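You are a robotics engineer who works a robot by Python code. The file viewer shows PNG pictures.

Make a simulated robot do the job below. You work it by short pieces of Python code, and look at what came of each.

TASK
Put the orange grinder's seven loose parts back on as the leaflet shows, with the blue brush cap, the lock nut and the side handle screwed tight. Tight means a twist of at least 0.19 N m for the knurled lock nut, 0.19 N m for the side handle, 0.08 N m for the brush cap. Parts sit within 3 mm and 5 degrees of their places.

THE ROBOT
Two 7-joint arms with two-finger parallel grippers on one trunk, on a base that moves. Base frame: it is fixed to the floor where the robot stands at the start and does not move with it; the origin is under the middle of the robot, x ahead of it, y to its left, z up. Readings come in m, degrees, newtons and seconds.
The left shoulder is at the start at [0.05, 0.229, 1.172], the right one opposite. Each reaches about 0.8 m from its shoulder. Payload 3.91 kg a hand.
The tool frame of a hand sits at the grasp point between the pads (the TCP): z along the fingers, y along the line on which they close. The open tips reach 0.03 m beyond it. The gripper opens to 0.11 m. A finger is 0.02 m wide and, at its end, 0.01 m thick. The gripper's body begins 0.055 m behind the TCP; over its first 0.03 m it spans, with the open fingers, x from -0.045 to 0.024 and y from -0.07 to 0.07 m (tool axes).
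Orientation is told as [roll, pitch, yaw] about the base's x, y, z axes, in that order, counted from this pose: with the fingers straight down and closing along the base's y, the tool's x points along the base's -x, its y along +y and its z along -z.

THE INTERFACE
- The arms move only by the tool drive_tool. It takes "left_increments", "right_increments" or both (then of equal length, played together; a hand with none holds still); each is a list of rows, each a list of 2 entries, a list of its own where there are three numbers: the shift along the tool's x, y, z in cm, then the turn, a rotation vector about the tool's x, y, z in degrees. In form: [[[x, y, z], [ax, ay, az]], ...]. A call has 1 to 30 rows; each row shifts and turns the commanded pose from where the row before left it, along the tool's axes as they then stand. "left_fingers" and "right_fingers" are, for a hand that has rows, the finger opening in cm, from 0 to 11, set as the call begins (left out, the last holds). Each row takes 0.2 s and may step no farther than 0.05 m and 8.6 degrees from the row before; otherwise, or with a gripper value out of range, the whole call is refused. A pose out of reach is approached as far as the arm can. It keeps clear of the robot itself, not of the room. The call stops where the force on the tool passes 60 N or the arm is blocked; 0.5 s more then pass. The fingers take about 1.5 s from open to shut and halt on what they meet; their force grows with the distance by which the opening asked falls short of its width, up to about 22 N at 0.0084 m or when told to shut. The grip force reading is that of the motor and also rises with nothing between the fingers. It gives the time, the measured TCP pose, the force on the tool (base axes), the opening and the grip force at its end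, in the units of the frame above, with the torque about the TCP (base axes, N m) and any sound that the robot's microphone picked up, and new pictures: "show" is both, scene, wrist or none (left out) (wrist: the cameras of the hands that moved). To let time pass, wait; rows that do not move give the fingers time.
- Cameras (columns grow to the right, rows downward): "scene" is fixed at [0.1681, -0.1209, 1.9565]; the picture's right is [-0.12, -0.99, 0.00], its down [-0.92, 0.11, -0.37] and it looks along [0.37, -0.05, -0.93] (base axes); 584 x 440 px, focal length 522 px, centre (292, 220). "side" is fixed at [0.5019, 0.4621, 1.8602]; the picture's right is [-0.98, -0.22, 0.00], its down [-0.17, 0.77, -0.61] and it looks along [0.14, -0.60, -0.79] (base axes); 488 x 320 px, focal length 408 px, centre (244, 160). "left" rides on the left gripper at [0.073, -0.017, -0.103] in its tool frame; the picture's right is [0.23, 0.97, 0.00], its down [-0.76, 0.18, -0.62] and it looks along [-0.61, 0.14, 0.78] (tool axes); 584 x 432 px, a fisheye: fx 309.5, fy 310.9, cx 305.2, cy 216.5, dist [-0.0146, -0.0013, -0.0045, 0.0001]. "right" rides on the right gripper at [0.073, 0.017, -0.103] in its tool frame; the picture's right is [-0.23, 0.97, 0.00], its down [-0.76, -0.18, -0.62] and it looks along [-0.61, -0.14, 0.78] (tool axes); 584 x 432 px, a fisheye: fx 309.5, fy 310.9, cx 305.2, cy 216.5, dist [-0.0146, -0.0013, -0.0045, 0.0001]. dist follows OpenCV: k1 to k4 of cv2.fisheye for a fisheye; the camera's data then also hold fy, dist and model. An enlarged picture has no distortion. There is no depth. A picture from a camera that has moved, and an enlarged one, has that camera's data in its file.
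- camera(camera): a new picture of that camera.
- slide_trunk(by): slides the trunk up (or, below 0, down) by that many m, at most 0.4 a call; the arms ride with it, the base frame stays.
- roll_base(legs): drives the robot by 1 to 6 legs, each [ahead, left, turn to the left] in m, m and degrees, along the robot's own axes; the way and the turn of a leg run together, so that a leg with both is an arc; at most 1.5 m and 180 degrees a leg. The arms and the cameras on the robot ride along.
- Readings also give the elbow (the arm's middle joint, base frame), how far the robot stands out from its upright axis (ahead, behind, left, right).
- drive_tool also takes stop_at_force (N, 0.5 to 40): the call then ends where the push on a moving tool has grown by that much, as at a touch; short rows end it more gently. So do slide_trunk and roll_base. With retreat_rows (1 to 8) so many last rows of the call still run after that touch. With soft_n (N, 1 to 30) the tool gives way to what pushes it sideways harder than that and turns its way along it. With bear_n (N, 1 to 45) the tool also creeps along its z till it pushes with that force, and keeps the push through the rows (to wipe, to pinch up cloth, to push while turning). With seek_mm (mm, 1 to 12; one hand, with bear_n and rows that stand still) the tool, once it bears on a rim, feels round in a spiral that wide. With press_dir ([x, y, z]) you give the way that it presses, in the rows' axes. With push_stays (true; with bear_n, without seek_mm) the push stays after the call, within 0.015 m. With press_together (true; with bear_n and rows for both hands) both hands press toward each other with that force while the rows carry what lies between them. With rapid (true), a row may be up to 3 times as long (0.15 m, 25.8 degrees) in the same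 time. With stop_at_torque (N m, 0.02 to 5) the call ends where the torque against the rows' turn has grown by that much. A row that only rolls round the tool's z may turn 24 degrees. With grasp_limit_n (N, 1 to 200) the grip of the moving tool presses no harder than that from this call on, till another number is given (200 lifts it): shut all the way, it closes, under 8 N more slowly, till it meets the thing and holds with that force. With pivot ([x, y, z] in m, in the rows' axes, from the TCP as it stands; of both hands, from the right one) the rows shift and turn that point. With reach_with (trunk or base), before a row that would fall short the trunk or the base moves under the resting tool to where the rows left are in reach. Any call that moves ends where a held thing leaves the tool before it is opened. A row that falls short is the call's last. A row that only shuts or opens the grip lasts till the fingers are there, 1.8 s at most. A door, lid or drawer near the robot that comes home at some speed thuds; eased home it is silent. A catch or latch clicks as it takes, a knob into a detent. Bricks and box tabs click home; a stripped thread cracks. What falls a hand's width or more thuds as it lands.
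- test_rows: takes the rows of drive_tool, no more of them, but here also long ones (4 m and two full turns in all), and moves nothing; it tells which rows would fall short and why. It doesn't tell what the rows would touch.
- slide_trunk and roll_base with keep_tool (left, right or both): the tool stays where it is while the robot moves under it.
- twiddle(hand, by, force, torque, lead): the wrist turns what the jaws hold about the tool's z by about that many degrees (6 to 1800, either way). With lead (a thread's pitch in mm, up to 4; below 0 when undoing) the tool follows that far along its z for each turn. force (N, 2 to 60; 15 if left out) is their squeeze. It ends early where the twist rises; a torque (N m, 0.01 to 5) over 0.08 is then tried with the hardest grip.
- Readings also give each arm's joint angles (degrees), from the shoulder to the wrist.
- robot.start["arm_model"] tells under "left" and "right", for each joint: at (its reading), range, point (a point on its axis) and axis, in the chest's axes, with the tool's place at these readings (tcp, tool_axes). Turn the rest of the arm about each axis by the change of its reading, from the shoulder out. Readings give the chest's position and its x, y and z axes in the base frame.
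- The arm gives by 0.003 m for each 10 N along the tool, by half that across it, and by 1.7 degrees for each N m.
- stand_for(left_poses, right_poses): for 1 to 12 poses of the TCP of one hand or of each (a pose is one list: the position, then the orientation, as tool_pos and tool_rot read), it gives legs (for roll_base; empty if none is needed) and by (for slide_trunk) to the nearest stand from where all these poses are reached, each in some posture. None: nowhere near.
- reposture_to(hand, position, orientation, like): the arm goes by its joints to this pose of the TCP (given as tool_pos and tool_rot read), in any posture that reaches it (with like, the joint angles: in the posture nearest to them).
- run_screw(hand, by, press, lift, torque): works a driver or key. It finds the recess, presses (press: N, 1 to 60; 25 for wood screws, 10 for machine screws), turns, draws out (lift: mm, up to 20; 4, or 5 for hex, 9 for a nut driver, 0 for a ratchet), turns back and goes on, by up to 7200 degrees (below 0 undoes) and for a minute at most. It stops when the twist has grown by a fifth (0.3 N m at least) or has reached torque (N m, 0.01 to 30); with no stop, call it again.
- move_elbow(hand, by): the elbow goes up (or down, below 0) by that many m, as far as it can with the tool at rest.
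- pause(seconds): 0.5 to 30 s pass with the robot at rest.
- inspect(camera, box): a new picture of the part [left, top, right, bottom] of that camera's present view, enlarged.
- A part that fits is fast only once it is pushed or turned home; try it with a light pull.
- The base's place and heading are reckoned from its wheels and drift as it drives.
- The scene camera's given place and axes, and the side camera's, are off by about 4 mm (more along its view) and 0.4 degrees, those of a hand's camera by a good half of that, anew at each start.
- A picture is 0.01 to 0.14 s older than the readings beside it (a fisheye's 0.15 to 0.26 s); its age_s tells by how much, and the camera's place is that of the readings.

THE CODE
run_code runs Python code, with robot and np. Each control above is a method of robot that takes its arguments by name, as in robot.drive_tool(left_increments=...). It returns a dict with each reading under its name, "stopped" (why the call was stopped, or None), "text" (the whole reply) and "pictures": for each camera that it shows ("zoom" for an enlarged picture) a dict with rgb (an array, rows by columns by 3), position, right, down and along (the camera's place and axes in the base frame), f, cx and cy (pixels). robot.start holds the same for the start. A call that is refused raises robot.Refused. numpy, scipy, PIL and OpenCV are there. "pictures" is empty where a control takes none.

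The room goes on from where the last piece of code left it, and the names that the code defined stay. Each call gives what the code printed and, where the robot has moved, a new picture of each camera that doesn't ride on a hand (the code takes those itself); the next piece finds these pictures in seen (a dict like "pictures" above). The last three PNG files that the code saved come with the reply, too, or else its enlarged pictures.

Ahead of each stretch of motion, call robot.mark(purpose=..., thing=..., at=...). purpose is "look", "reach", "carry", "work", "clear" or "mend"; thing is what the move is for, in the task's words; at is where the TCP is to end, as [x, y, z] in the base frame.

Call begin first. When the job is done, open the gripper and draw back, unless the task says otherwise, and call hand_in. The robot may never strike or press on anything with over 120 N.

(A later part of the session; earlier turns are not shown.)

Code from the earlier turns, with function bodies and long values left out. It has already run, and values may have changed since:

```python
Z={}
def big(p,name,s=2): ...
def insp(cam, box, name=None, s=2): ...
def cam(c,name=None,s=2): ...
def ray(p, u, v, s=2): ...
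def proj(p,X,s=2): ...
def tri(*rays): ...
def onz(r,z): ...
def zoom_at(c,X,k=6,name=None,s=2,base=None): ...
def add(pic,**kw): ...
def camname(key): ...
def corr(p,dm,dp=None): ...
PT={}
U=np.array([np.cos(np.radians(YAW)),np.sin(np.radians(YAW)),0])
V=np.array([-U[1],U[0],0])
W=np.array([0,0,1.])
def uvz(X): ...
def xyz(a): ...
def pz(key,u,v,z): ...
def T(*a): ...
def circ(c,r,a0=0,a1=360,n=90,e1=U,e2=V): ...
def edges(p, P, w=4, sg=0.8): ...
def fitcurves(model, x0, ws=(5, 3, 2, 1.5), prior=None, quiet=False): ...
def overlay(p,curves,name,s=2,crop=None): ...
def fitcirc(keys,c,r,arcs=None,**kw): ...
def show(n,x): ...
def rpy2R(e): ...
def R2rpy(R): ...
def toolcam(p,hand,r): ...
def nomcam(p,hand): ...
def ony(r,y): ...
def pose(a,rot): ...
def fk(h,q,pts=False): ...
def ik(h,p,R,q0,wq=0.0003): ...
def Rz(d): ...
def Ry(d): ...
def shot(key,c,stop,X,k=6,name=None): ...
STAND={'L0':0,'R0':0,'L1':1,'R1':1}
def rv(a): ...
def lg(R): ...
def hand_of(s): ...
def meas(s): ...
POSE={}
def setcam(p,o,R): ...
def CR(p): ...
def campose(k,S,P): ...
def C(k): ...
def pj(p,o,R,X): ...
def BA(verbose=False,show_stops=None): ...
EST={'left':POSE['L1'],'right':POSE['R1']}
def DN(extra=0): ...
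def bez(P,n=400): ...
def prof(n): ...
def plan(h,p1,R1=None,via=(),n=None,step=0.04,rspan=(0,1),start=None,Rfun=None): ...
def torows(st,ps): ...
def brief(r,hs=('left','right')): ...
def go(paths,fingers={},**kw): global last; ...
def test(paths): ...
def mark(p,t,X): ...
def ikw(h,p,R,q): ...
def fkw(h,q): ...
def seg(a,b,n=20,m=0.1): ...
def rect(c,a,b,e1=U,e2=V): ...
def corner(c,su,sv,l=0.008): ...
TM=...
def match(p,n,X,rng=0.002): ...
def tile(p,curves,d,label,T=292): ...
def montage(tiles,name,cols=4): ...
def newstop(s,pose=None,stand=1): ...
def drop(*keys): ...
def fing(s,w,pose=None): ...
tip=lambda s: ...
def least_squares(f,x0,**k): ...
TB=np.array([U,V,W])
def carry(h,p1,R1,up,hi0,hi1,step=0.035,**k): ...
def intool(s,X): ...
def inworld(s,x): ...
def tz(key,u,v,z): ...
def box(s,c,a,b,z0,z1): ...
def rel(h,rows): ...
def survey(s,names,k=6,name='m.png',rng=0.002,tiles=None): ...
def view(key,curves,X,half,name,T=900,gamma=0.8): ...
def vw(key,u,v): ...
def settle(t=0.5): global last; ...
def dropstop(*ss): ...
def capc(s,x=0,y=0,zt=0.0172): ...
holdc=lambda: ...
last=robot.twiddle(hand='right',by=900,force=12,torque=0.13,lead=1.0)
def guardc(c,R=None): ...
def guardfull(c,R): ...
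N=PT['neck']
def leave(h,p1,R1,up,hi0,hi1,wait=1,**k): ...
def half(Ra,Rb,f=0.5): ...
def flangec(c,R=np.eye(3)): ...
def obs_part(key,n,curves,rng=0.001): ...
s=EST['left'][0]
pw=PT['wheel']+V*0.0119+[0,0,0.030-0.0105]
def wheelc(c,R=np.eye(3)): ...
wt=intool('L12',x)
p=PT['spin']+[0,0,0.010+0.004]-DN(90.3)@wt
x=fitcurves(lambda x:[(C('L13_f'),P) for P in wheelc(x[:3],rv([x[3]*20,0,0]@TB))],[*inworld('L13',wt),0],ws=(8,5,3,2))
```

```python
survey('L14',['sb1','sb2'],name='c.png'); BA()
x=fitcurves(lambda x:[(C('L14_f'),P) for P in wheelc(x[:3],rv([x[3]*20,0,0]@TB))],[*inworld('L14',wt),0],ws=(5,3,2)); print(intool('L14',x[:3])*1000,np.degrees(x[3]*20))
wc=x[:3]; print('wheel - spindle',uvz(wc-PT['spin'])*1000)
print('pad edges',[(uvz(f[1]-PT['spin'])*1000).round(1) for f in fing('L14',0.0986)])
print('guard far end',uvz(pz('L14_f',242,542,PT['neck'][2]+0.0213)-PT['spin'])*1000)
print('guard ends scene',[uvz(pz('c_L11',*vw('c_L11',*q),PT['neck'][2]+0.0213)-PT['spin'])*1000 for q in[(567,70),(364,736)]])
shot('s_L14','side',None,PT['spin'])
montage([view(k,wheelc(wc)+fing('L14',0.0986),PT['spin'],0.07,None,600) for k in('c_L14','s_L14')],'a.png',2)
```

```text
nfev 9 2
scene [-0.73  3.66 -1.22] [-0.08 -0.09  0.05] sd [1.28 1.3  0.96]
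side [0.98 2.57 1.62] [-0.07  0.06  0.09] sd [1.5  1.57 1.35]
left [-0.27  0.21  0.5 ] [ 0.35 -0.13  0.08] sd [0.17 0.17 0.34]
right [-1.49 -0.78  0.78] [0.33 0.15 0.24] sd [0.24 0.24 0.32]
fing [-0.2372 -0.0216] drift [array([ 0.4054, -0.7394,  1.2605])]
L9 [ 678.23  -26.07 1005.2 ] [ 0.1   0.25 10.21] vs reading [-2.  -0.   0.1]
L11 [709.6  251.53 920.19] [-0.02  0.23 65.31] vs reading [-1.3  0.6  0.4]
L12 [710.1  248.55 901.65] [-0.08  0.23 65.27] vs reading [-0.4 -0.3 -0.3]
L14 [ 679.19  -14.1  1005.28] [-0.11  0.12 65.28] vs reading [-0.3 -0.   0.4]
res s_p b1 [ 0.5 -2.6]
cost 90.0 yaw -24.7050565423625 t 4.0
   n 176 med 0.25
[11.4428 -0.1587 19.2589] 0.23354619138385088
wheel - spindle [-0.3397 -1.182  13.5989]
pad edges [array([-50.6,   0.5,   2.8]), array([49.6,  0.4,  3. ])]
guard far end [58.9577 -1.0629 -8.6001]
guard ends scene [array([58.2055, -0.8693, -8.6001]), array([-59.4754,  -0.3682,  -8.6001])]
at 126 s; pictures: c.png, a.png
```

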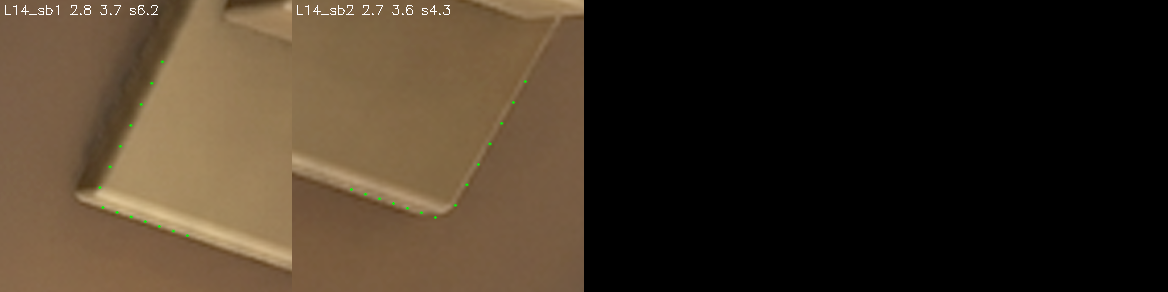

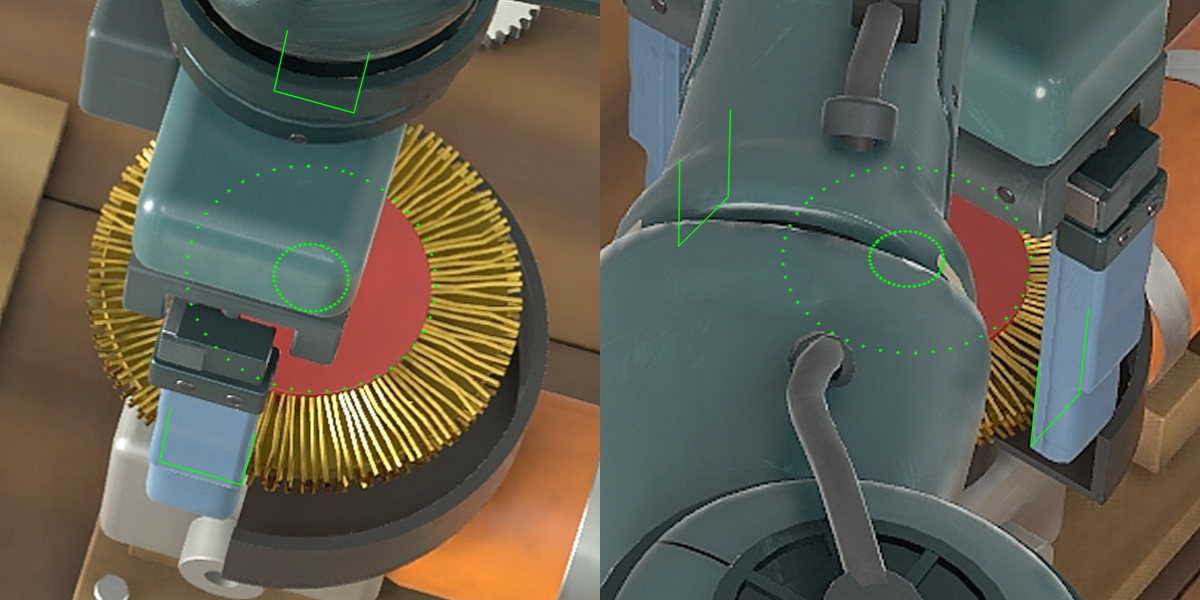

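```python
t,R=EST['left']=POSE['L14']; t1=t+xyz([0.0003,0.00125,0])
ps=[(t1-[0,0,z/1000],R) for z in(2,6,10,13,16,19,21,22.5,24,25,26,27,28,29)]
go({'left':ps},stop_at_force=5); settle(); brief(last,('left',))
newstop('L15'); survey('L15',['spin','nut'],name='c.png'); BA()
shot('L15_f','left','L15',PT['neck']+[0,0,0.02],1.8); shot('L15_z','left','L15',PT['neck']+[0,0,0.02],6,'b.png')
x=fitcurves(lambda x:[(C('L15_f'),P) for P in wheelc(x[:3],rv([x[3]*20,0,0]@TB))],[*inworld('L15',wt),0],ws=(8,5,3,2)); print(intool('L15',x[:3])*1000,np.degrees(x[3]*20))
print('wheel - neck',uvz(x[:3]-PT['neck'])*1000)
overlay(C('L15_f'),wheelc(x[:3]),'a.png')
```

```text
t 128.7 stopped: stopped in row 12 (left hand): the force on the tool changed by as much as was asked; the commanded pose now lies on the row's line, as far along as the tool got
left uvz [679.3 -13.6 981.6] rot [0.0, 0.2, 65.3] F [ 0.4  0.6 -0.1] M [ 0.02 -0.    0.  ] w 0.0986 gf 22.2 q [93.0, 6.1, -95.5, 67.8, 94.8, -86.1, 151.6] el [0.52 0.24 1.19]
  | left joints allow a turn about the tool's z of: [320.0, -20.0]
  | chest position: [0.1428, -0.0658, 1.1753]
  | stopped in row 12 (left hand): the force on the tool changed by as much as was asked; the commanded pose now lies on the row's line, as far along as the tool got
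t 129.2 stopped: None
left uvz [679.3 -13.6 981.6] rot [0.0, 0.2, 65.3] F [-0.1  0.4 -0.2] M [ 0.   -0.03 -0.03] w 0.0986 gf 22.0 q [93.0, 6.1, -95.5, 67.8, 94.8, -86.1, 151.6] el [0.52 0.24 1.19]
  | chest position: [0.1428, -0.0658, 1.1753]
nfev 7 4
scene [-0.8   3.66 -1.23] [-0.08 -0.08  0.05] sd [1.28 1.3  0.96]
side [1.07 2.57 1.65] [-0.07  0.06  0.09] sd [1.5  1.57 1.35]
left [-0.25  0.22  0.45] [ 0.35 -0.13  0.07] sd [0.17 0.17 0.33]
right [-1.5  -0.77  0.75] [0.33 0.16 0.24] sd [0.24 0.24 0.32]
fing [-0.2345 -0.0074] drift [array([ 0.4137, -0.6987,  1.2497])]
L11 [709.55 251.53 920.22] [-0.02  0.23 65.31] vs reading [-1.3  0.6  0.4]
L12 [710.06 248.55 901.68] [-0.08  0.23 65.27] vs reading [-0.4 -0.3 -0.2]
L14 [ 679.13  -14.06 1005.32] [-0.12  0.13 65.29] vs reading [-0.3  0.   0.4]
L15 [679.45 -13.57 982.01] [-0.03  0.24 65.25] vs reading [0.1 0.  0.4]
res s_p b1 [ 0.6 -2.6]
cost 92.8 yaw -24.702237049416922 t 3.9
   n 163 med 0.26
[11.4077 -0.1855 19.3493] 0.06372071295718208
wheel - neck [-0.1037 -0.6634 20.0709]
at 129 s; pictures: scene, side, c.png, b.png, a.png
```

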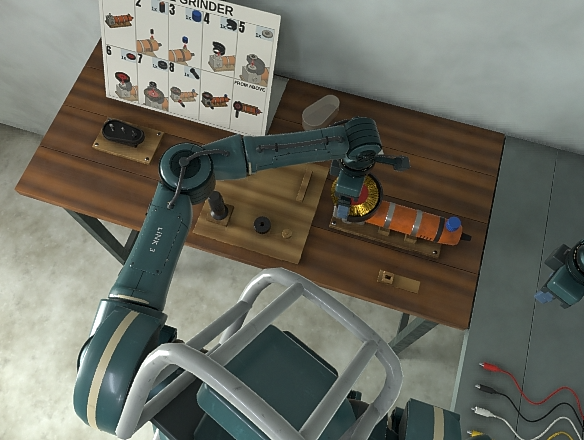

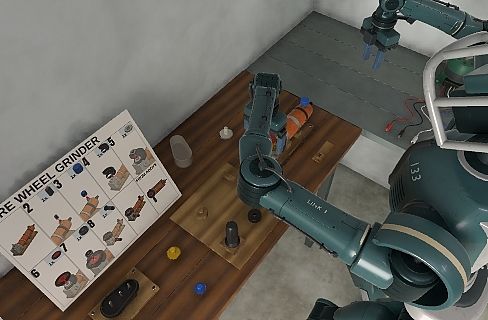

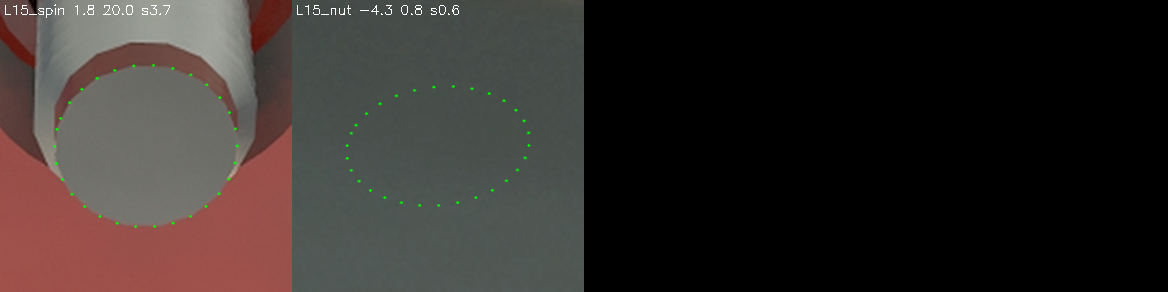

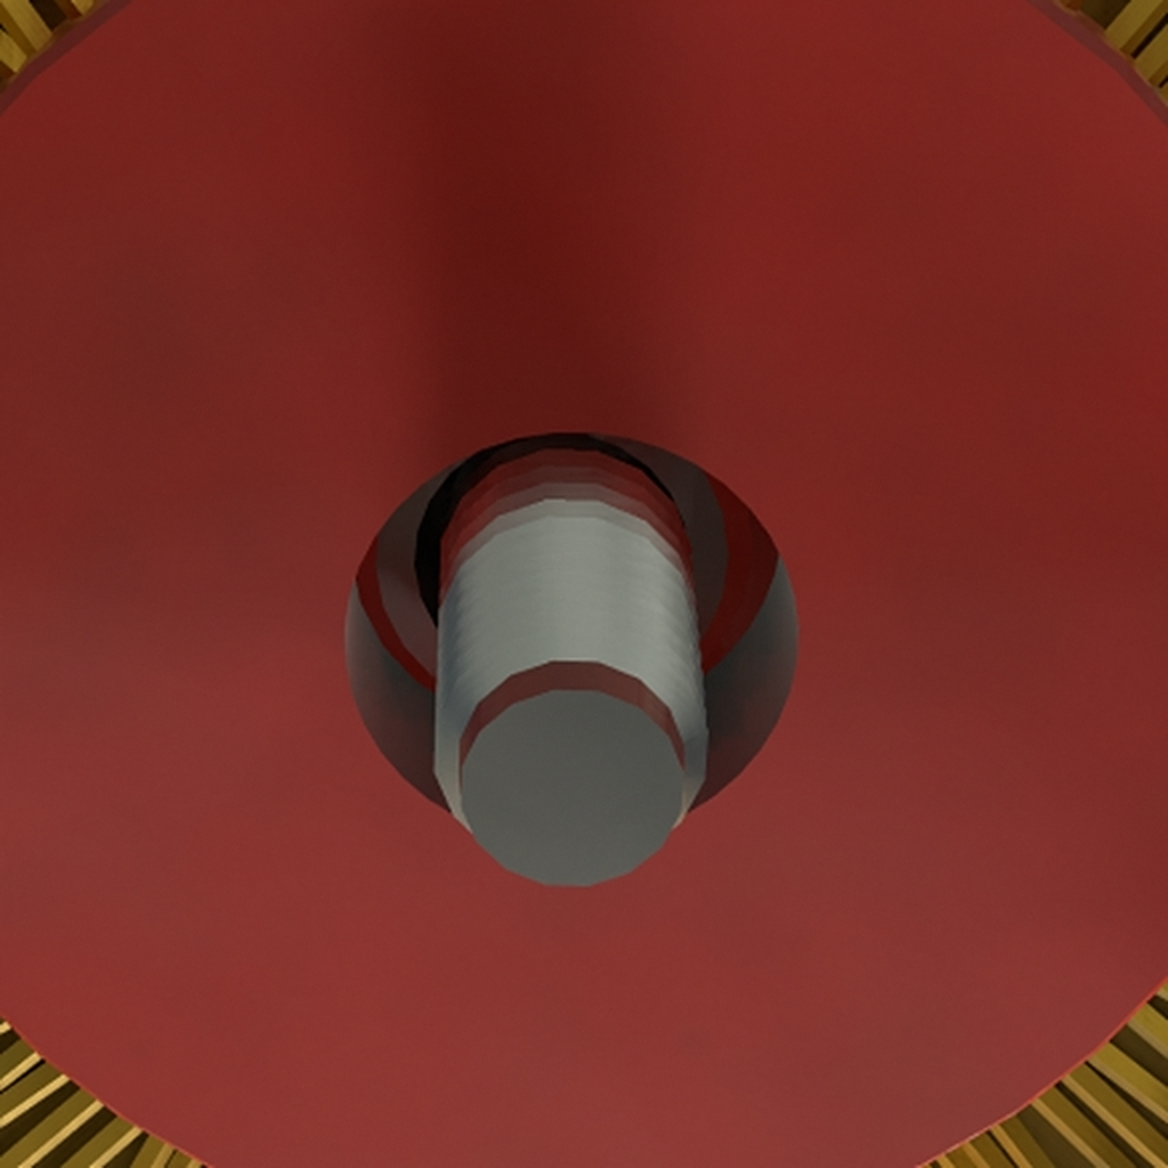

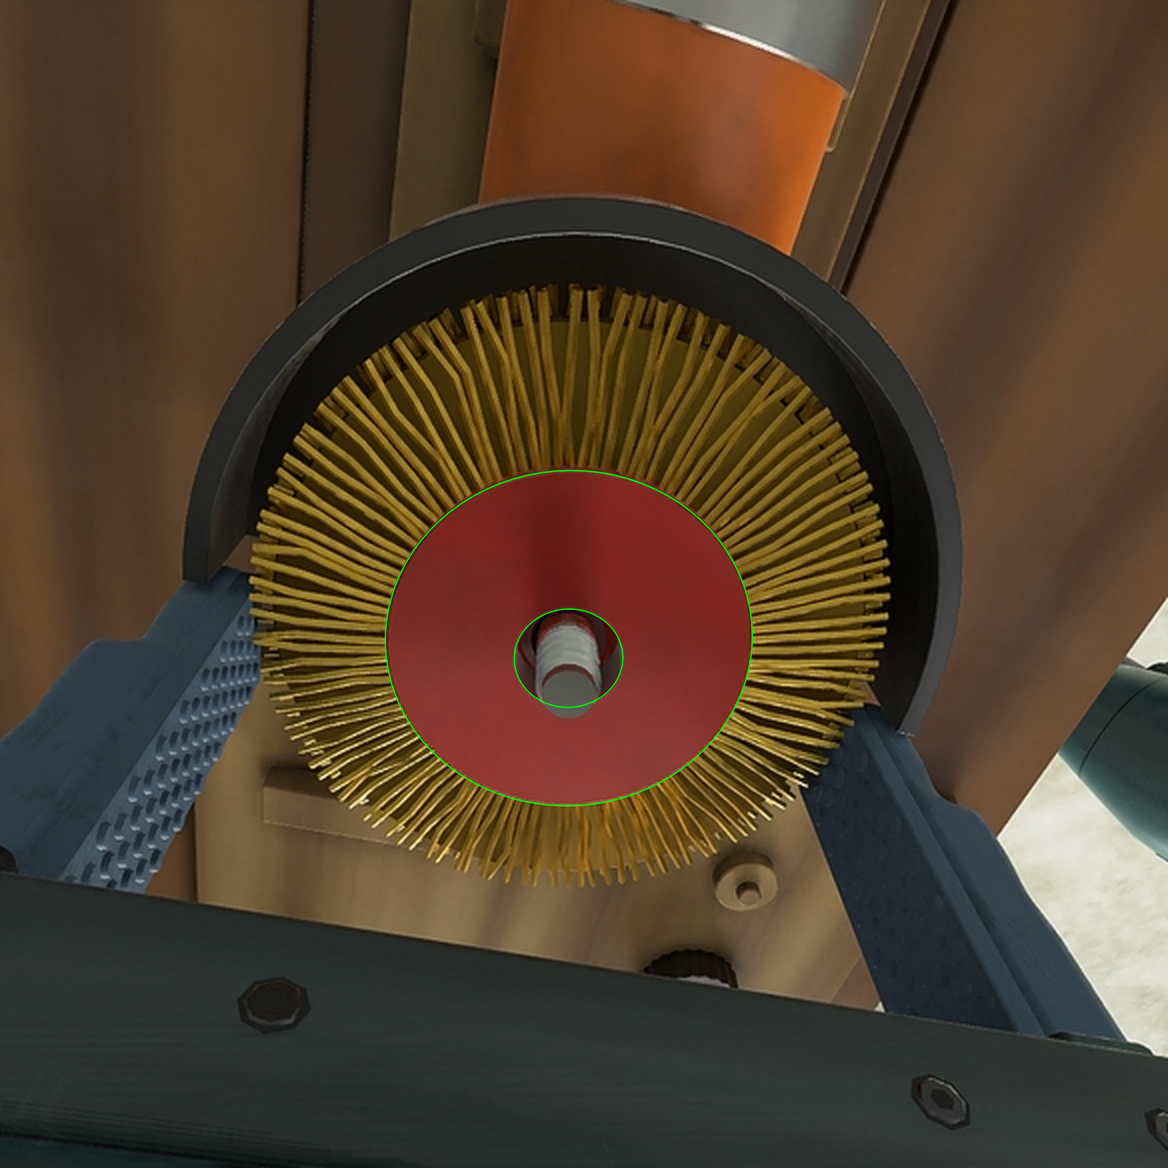

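```python
EST['left']=POSE['L15']
mark('clear','wire wheel',EST['left'][0]+[0,0,0.034]+V*0.012)
go({'left':rel('left',[(0,0,0),(-1,0,0),(-2,0,-3),(-3,0,-9),(-3,0,-11),(-3,0,-11)])},{'left':10.9})
pn=np.r_[PT['nut'][:2],PT['nut'][2]+0.0188]
p=pn+[0,0,0.018]; s=EST['left'][0]
mark('reach','lock nut',pn)
ps=plan('left',p,DN(90),via=[s+[0,0,0.02],p+[0,0,0.13],p+[0,0,0.06]])
print([(uvz(q[0])*1000).round(0).tolist() for q in ps])
go({'left':ps},{'left':5.2}); settle()
newstop('L16'); big(Z['L16'],'a.png'); survey('L16',['nut','screw1','screw3','boss'],name='c.png'); dropstop('L15'); BA()
print('nut in tool',intool('L16',PT['nut'])*1000)
shot('c_L16','scene',None,N+[0,0,0.01]); shot('s_L16','side',None,N+[0,0,0.01])
x=fitcurves(lambda x:[(C(k),P) for k in('c_L16','s_L16') for P in wheelc(x)],PT['neck']+[0,0,0.019],ws=(5,3,2)); print('wheel - neck',uvz(x-PT['neck'])*1000)
montage([view(k,guardc(PT['neck'])[:2]+wheelc(x),PT['neck']+[0,0,0.015],0.07,None,600) for k in('c_L16','s_L16')],'b.png',2)
```

```text
t 131.0 stopped: None
left uvz [ 679.5   -0.6 1016.3] rot [-0.2, 0.2, 65.8] F [ 0.2 -0.7 -0.1] M [-0.01 -0.02  0.01] w 0.1089 gf 0.0 q [95.8, 8.3, -93.3, 69.5, 96.2, -89.5, 151.7] el [0.52 0.25 1.2 ]
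  | left joints allow a turn about the tool's z of: [320.0, -20.0]
  | chest position: [0.1427, -0.0657, 1.1753]
[[677.0, 3.0, 1021.0], [668.0, 18.0, 1025.0], [652.0, 45.0, 1026.0], [634.0, 75.0, 1021.0], [616.0, 104.0, 1010.0], [601.0, 130.0, 991.0], [590.0, 148.0, 963.0], [587.0, 154.0, 933.0], [586.0, 155.0, 914.0], [586.0, 155.0, 906.0]]
t 133.5 stopped: None
left uvz [585.8 154.8 907.4] rot [0.0, 0.0, 65.6] F [ 0.3 -0.4  0.1] M [-0.02  0.01  0.  ] w 0.0515 gf 0.0 q [87.7, 41.3, -101.4, 108.0, 84.2, -78.3, 158.1] el [0.46 0.42 1.16]
  | left joints allow a turn about the tool's z of: [330.0, -10.0]
  | chest position: [0.1447, -0.0662, 1.1747]
nfev 10 4
scene [-0.64  3.62 -1.44] [-0.09 -0.09  0.05] sd [1.28 1.3  0.95]
side [1.01 2.48 1.43] [-0.07  0.06  0.09] sd [1.5  1.56 1.34]
left [-0.29  0.22  0.43] [ 0.35 -0.12  0.08] sd [0.17 0.17 0.33]
right [-1.5  -0.77  0.73] [0.33 0.15 0.24] sd [0.24 0.24 0.32]
fing [-0.2334  0.0002] drift [array([ 0.3606, -0.6816,  1.2566])]
L11 [709.59 251.61 920.22] [-0.02  0.23 65.31] vs reading [-1.3  0.7  0.4]
L12 [710.1  248.63 901.68] [-0.08  0.23 65.27] vs reading [-0.4 -0.3 -0.2]
L14 [ 679.21  -14.07 1005.3 ] [-0.11  0.12 65.28] vs reading [-0.2  0.   0.4]
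L16 [585.4  153.95 908.14] [-0.09  0.06 65.6 ] vs reading [-0.5 -0.8  0.3]
res s_p b1 [ 0.5 -2.6]
cost 92.8 yaw -24.704219700180033 t 3.8
nut in tool [-0.9312 -0.6554 38.4845]
   n 326 med 0.26
wheel - neck [-0.4789  0.0911 19.208 ]
at 134 s; pictures: scene, side, a.png, c.png, b.png
```

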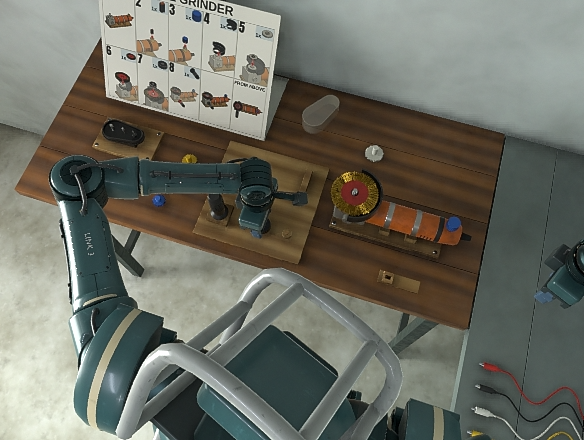

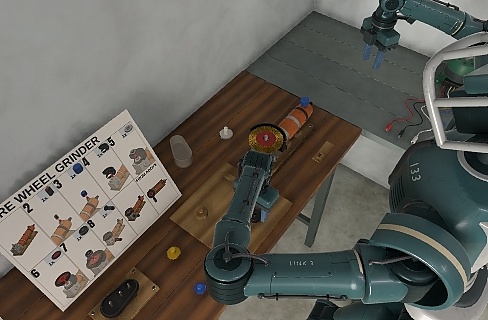

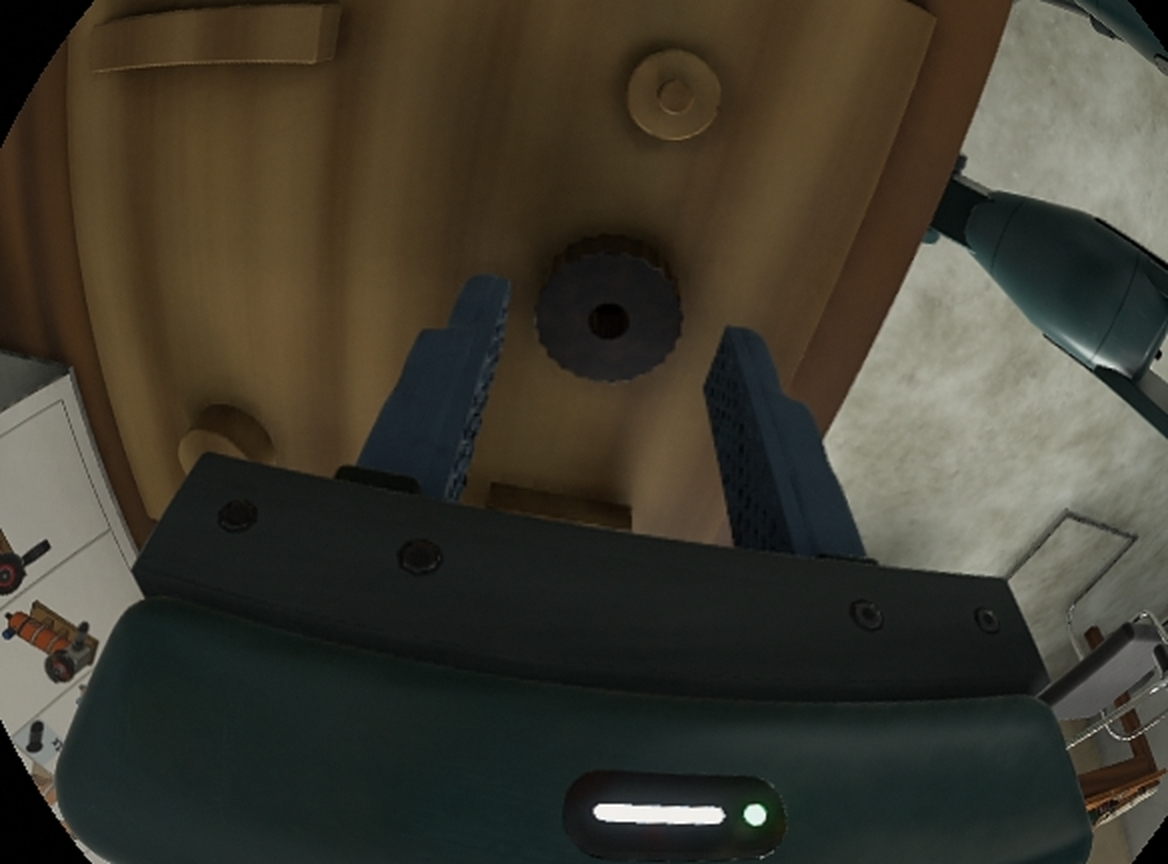

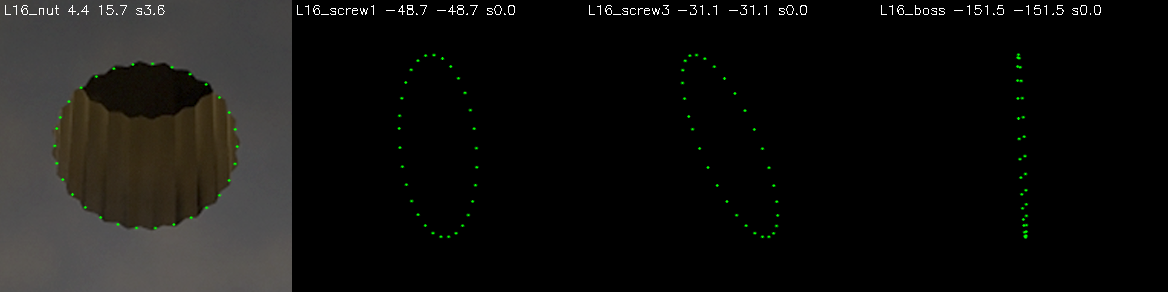

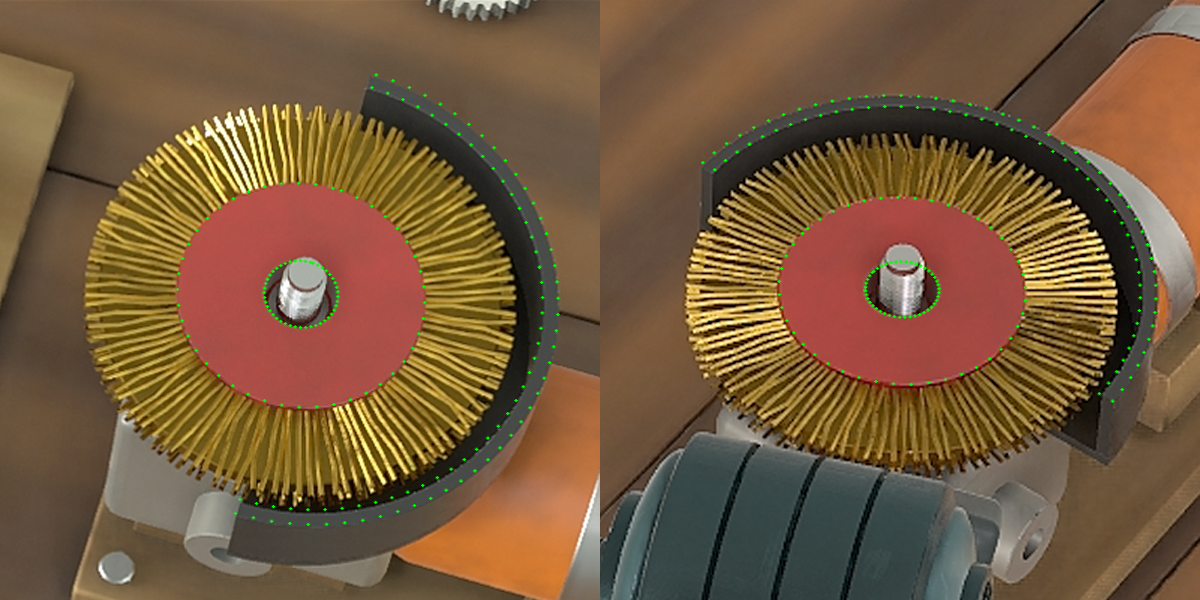

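```python
EST['left']=(POSE['L16'][0],DN(90))
pn=np.r_[PT['nut'][:2],PT['nut'][2]+0.0188]
go({'left':plan('left',pn,DN(90),n=4)})
go({'left':rel('left',[(0,0,0)])},{'left':0}); settle()
newstop('L17',EST['left']); STAND.pop('L17')
shot('L17_f','left','L17',PT['nut'],3.5); shot('c_L17','scene',None,PT['nut'])
def nutc(c): return [circ(c,.0053),circ(c,.019)]
p=C('L17_f'); d,sc=match(p,'nut',PT['nut']); uv=(proj(p,PT['nut'],1)[0]+d)*2
print([tz('L17_f',*uv,z)*1000 for z in(0.018,0.0188,0.0196)])
overlay(p,nutc(PT['nut'])+fing('L17',last['left_gripper_width']),'a.png')
view('c_L17',nutc(PT['nut'])+fing('L17',last['left_gripper_width']),PT['nut'],0.04,'b.png');
```

```text
t 135.1 stopped: None
left uvz [585.9 155.3 888.7] rot [-0.1, 0.0, 65.7] F [-0.2  0.8 -1.1] M [-0.01 -0.04 -0.02] w 0.0515 gf 0.0 q [85.4, 41.0, -102.3, 106.9, 82.0, -76.4, 157.9] el [0.46 0.42 1.15]
  | left joints allow a turn about the tool's z of: [330.0, -10.0]
  | chest position: [0.1447, -0.0662, 1.1747]
t 135.9 stopped: None
left uvz [586.  155.  888.6] rot [0.2, -0.4, 65.7] F [0.8 0.8 0.9] M [ 0.01 -0.   -0.02] w 0.0375 gf 22.6 q [85.4, 40.6, -102.3, 106.7, 82.0, -76.9, 158.1] el [0.46 0.42 1.15]
  | left joints allow a turn about the tool's z of: [330.0, -10.0]
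  | chest position: [0.1447, -0.0662, 1.1747]
[array([-0.0108,  0.062 , 18.    ]), array([-0.4911,  0.1761, 18.8   ]), array([-0.9714,  0.2903, 19.6   ])]
at 136 s; pictures: scene, side, a.png, b.png
```

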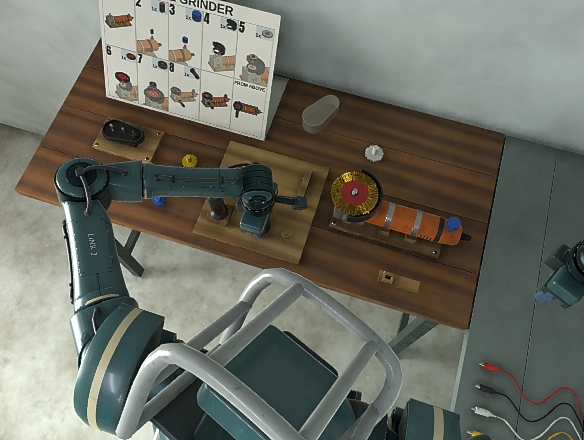

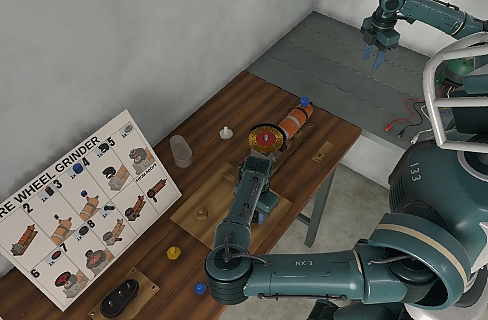

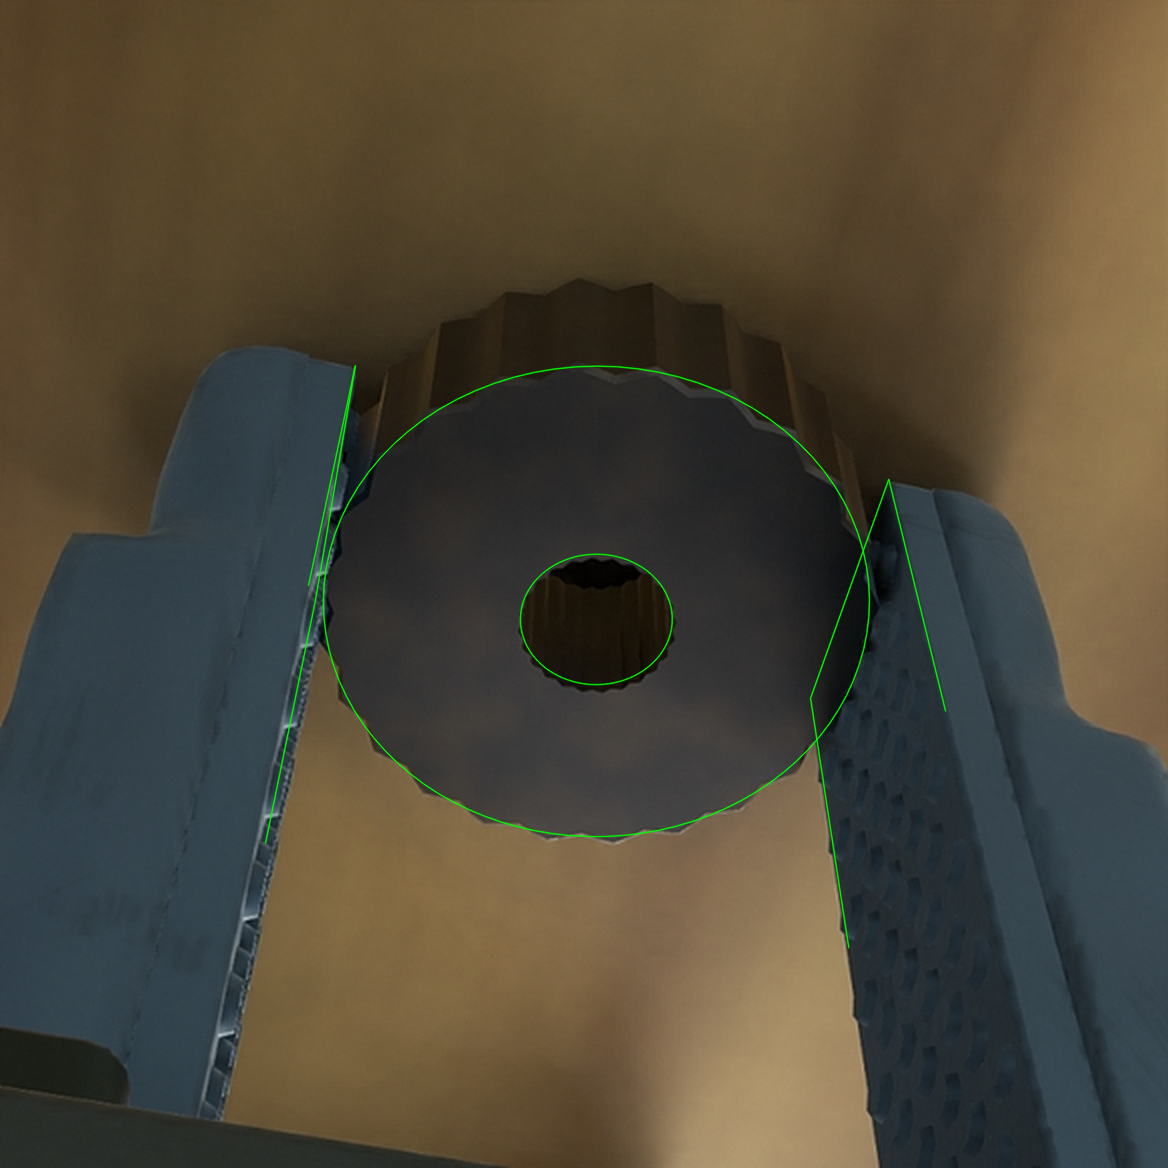

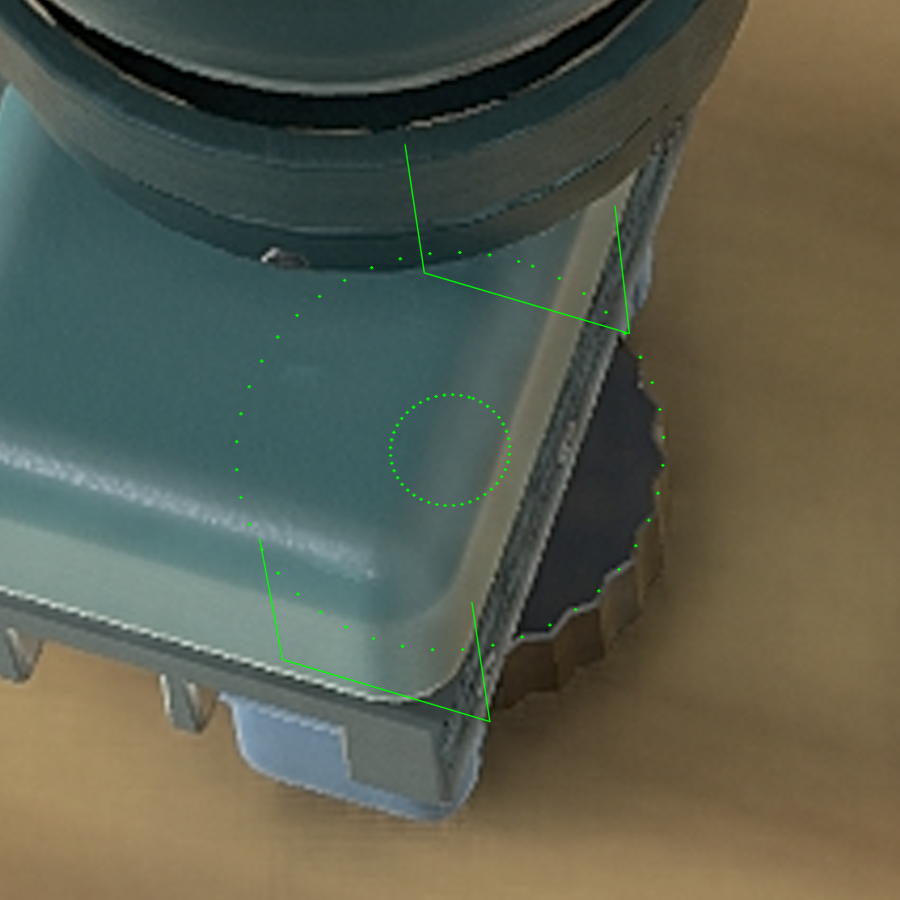

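```python
PT['hub']=x.copy(); TM['hub']=lambda c:[circ(c,.0287)]
for k in('c_L16','s_L16'):
    obs_part(k,'hub',wheelc(PT['hub'])); obs_part(k,'spin',TM['spin'](PT['spin']),0.0005)
nt=np.array([-0.0002,0.0001,0.0183])
p=PT['spin']+[0,0,0.0148+0.004]-DN(80)@nt
ps=carry('left',p,DN(80),0.014,0.17,0.06,step=0.032)
print([(uvz(q[0]+q[1]@nt-[0,0,0.0148]-PT['spin'])*1000).round(0).tolist() for q in ps])
mark('carry','lock nut',p-[0,0,0.007])
go({'left':ps}); settle()
newstop('L18'); big(Z['L18'],'b.png'); survey('L18',['sb1','sb2','handle'],name='c.png')
shot('L18_f','left','L18',PT['spin'],2.5); shot('c_L18','scene',None,PT['spin']); shot('s_L18','side',None,PT['spin'])
obs_part('L18_f','hub',[circ(PT['hub'],.0287,175,345)],0.002); BA()
overlay(C('L18_f'),nutc(inworld('L18',nt))+wheelc(PT['hub']),'a.png')
montage([view(k,nutc(inworld('L18',nt))+wheelc(PT['hub'])[1:]+fing('L18',0.0375),PT['spin'],0.04,None,600) for k in('c_L18','s_L18')],'b.png',2)
print('nut - spindle',uvz(inworld('L18',nt+[0,0,0.0148])-PT['spin'])*1000)
```

```text
c_L16 hub [0.0313 0.1813] 4.6415147531714736
c_L16 spin [-0.4 -0.4] 6.322321956995722
s_L16 hub [-0.2971  0.0029] 4.872851763068405
s_L16 spin [ 0.2 -0.5] 6.945191633018898
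[[-94.0, 179.0, -115.0], [-94.0, 179.0, -111.0], [-94.0, 179.0, -103.0], [-94.0, 179.0, -97.0], [-94.0, 179.0, -80.0], [-92.0, 177.0, -53.0], [-88.0, 169.0, -24.0], [-80.0, 154.0, 2.0], [-69.0, 132.0, 22.0], [-56.0, 107.0, 35.0], [-42.0, 80.0, 42.0], [-27.0, 52.0, 44.0], [-13.0, 25.0, 39.0], [-3.0, 5.0, 26.0], [-0.0, 0.0, 10.0], [0.0, 0.0, 4.0]]
t 140.1 stopped: None
left uvz [ 680.1  -24.1 1008.3] rot [-0.2, -0.1, 55.7] F [ 0.1 -0.5 -1.2] M [ 0.04 -0.01 -0.01] w 0.0375 gf 21.8 q [95.5, 4.1, -94.1, 65.8, 96.3, -88.9, 142.1] el [0.52 0.23 1.2 ]
  | left joints allow a turn about the tool's z of: [310.0, -30.0]
  | chest position: [0.1447, -0.0662, 1.1743]
L18_f hub [-2.4215 -2.7215] 3.8864533532686765
nfev 12 2
scene [-0.25  3.51 -1.43] [-0.09 -0.11  0.05] sd [1.26 1.27 0.95]
side [0.6  2.84 1.78] [-0.06  0.08  0.08] sd [1.46 1.51 1.32]
left [-0.28  0.25  0.46] [ 0.36 -0.12  0.08] sd [0.17 0.17 0.33]
right [-1.5  -0.75  0.74] [0.34 0.15 0.24] sd [0.24 0.24 0.32]
fing [-0.2344 -0.0059] drift [array([ 0.4243, -0.6829,  1.1597])]
L12 [710.03 248.62 901.64] [-0.08  0.23 65.27] vs reading [-0.4 -0.3 -0.3]
L14 [ 679.16  -14.07 1005.3 ] [-0.11  0.11 65.29] vs reading [-0.3  0.   0.4]
L16 [585.35 153.93 908.12] [-0.09  0.06 65.6 ] vs reading [-0.5 -0.8  0.3]
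L18 [ 679.26  -24.36 1008.42] [-0.19 -0.11 55.76] vs reading [-1.  -0.2  0.5]
res s_p b1 [ 0.4 -2.6]
cost 96.6 yaw -24.702130064282727 t 5.5
nut - spindle [-0.3811  0.2869  2.8236]
at 141 s; pictures: scene, side, c.png, a.png, b.png
```

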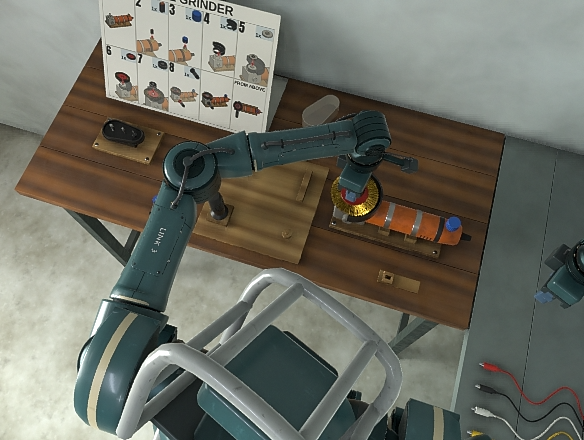

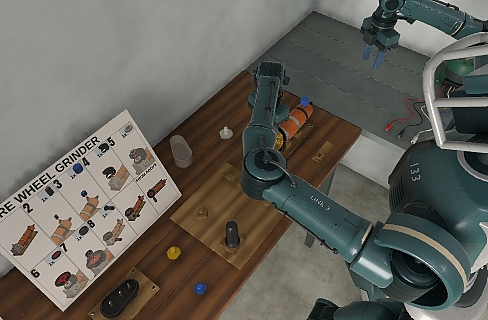

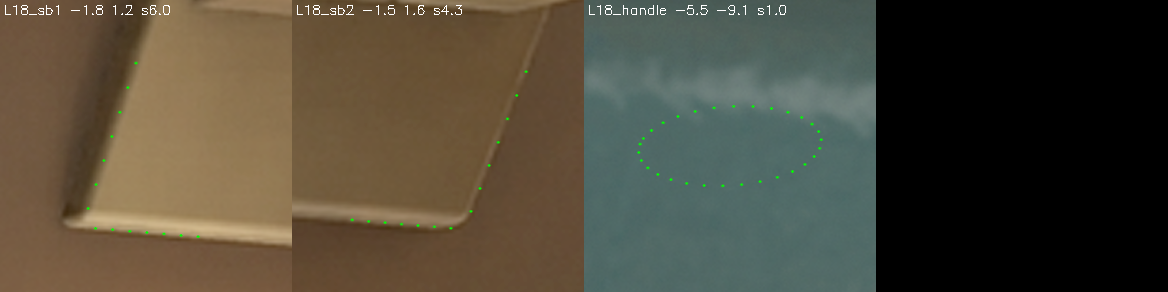

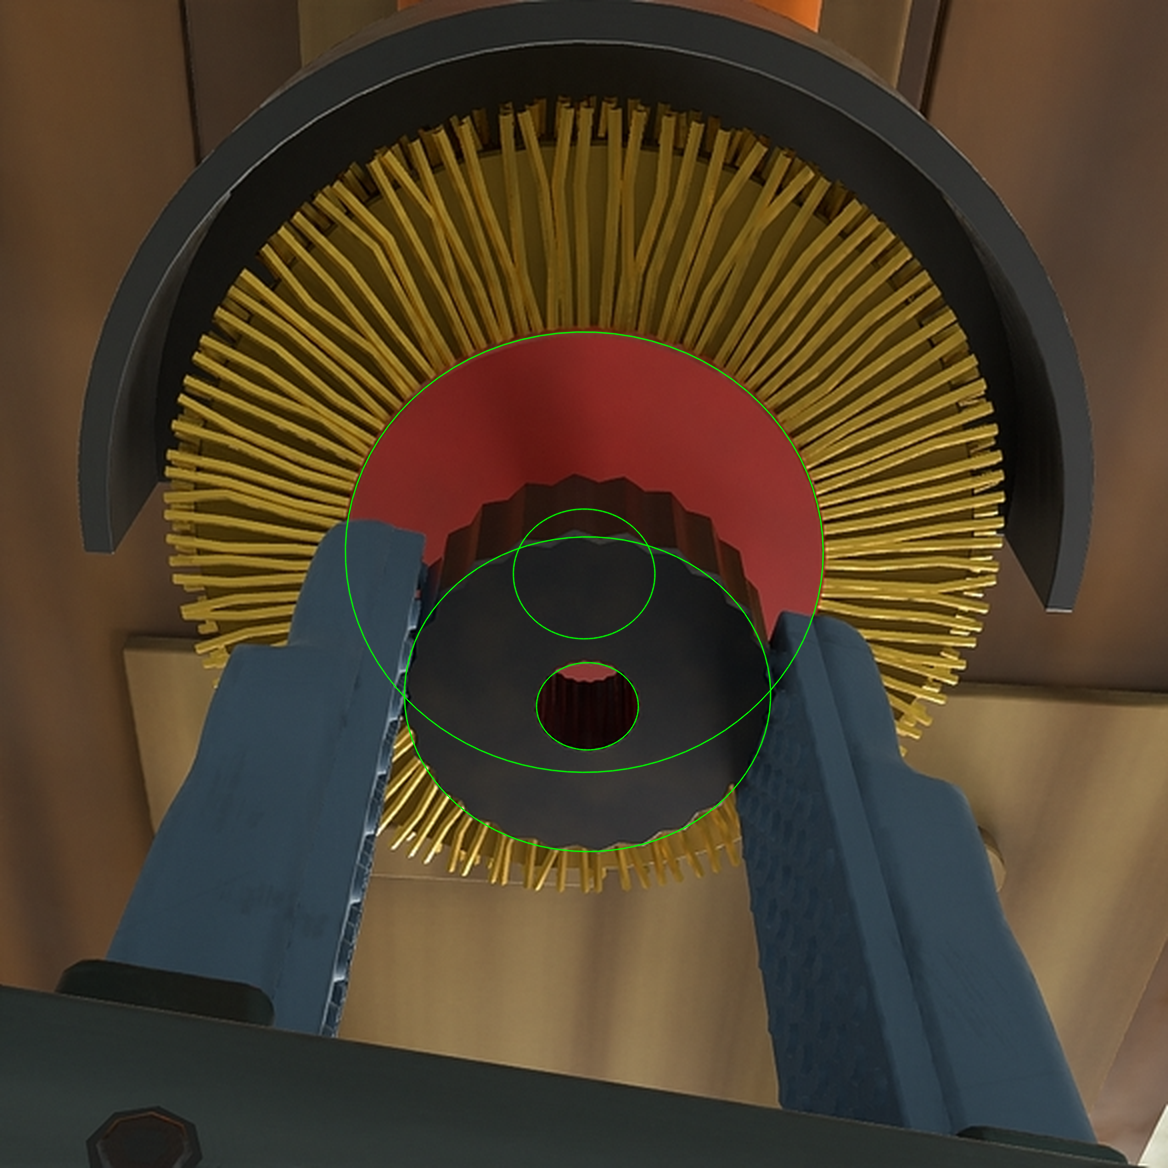

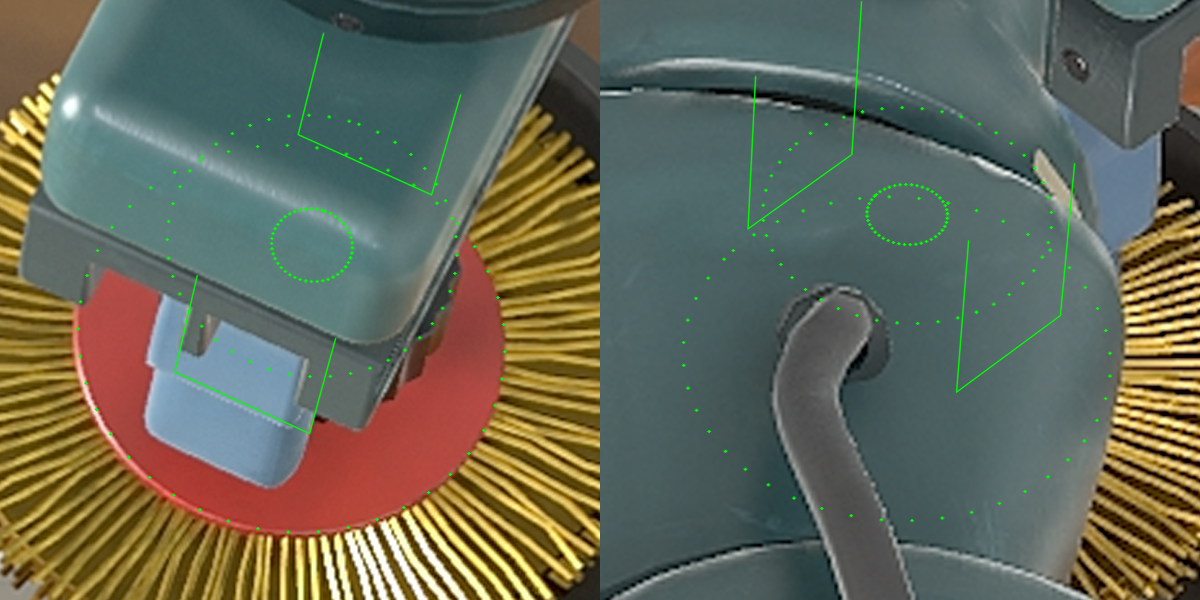

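```python
t,R=EST['left']=POSE['L18']; t1=t+xyz([0.0003,-0.0001,0])
ps=[(t1-[0,0,z/1000],R) for z in(1.2,2.5,3.7,5,6.2,7.5,8.7,10,11.2,12.5,13.7)]
go({'left':ps},stop_at_force=4); settle(); brief(last,('left',))
newstop('L19'); survey('L19',['sb1','sb2'],name='c.png')
shot('L19_f','left','L19',PT['spin'],2.5)
obs_part('L19_f','hub',[circ(PT['hub'],.029,185,335)],0.002); dropstop('L12','L16'); BA()
overlay(C('L19_f'),nutc(inworld('L19',nt)),'a.png')
print('nut - spindle',uvz(inworld('L19',nt+[0,0,0.0148])-PT['spin'])*1000,'hub-spin',uvz(PT['hub']-PT['spin'])*1000)
```

```text
t 142.8 stopped: stopped in row 9 (left hand): the force on the tool changed by as much as was asked; the commanded pose now lies on the row's line, as far along as the tool got
left uvz [680.1 -23.4 999.7] rot [-0.1, -0.2, 55.6] F [-0.9  0.   0.4] M [-0.03  0.03 -0.03] w 0.0375 gf 21.5 q [94.5, 3.9, -94.4, 65.4, 95.7, -88.4, 141.8] el [0.52 0.23 1.2 ]
  | left joints allow a turn about the tool's z of: [310.0, -30.0]
  | chest position: [0.1446, -0.0663, 1.1743]
  | stopped in row 9 (left hand): the force on the tool changed by as much as was asked; the commanded pose now lies on the row's line, as far along as the tool got
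t 143.3 stopped: None
left uvz [680.2 -23.4 999.7] rot [0.0, -0.2, 55.6] F [-3.6 -0.6  1.4] M [0.03 0.01 0.02] w 0.0375 gf 22.1 q [94.5, 3.9, -94.4, 65.2, 95.8, -88.4, 141.7] el [0.52 0.23 1.2 ]
  | chest position: [0.1444, -0.0662, 1.1743]
L19_f hub [1.4848 7.1848] 3.7621637890772073
nfev 10 2
scene [-0.3   3.52 -1.27] [-0.1  -0.11  0.05] sd [1.27 1.27 1.03]
side [0.64 2.83 1.87] [-0.06  0.08  0.08] sd [1.46 1.52 1.39]
left [-0.27  0.27  0.48] [ 0.37 -0.12  0.08] sd [0.17 0.17 0.34]
right [-1.5  -0.75  0.76] [0.34 0.15 0.24] sd [0.24 0.24 0.32]
fing [-0.2356 -0.0117] drift [array([ 0.4977, -0.6861,  1.1626])]
L11 [709.51 251.53 920.17] [-0.03  0.21 65.31] vs reading [-1.3  0.6  0.4]
L14 [ 679.12  -14.09 1005.25] [-0.11  0.11 65.28] vs reading [-0.3 -0.   0.4]
L18 [ 679.12  -24.28 1008.47] [-0.21 -0.1  55.78] vs reading [-1.1 -0.1  0.6]
L19 [679.74 -24.31 999.34] [ 0.02 -0.15 55.6 ] vs reading [-0.5 -0.9 -0.4]
res s_p b1 [ 0.5 -2.6]
cost 94.3 yaw -24.70424925116204 t 3.6
nut - spindle [ 0.0386  0.3972 -6.2155] hub-spin [ -0.0708  -0.0749 -11.4298]
at 143 s; pictures: scene, side, c.png, a.png
```

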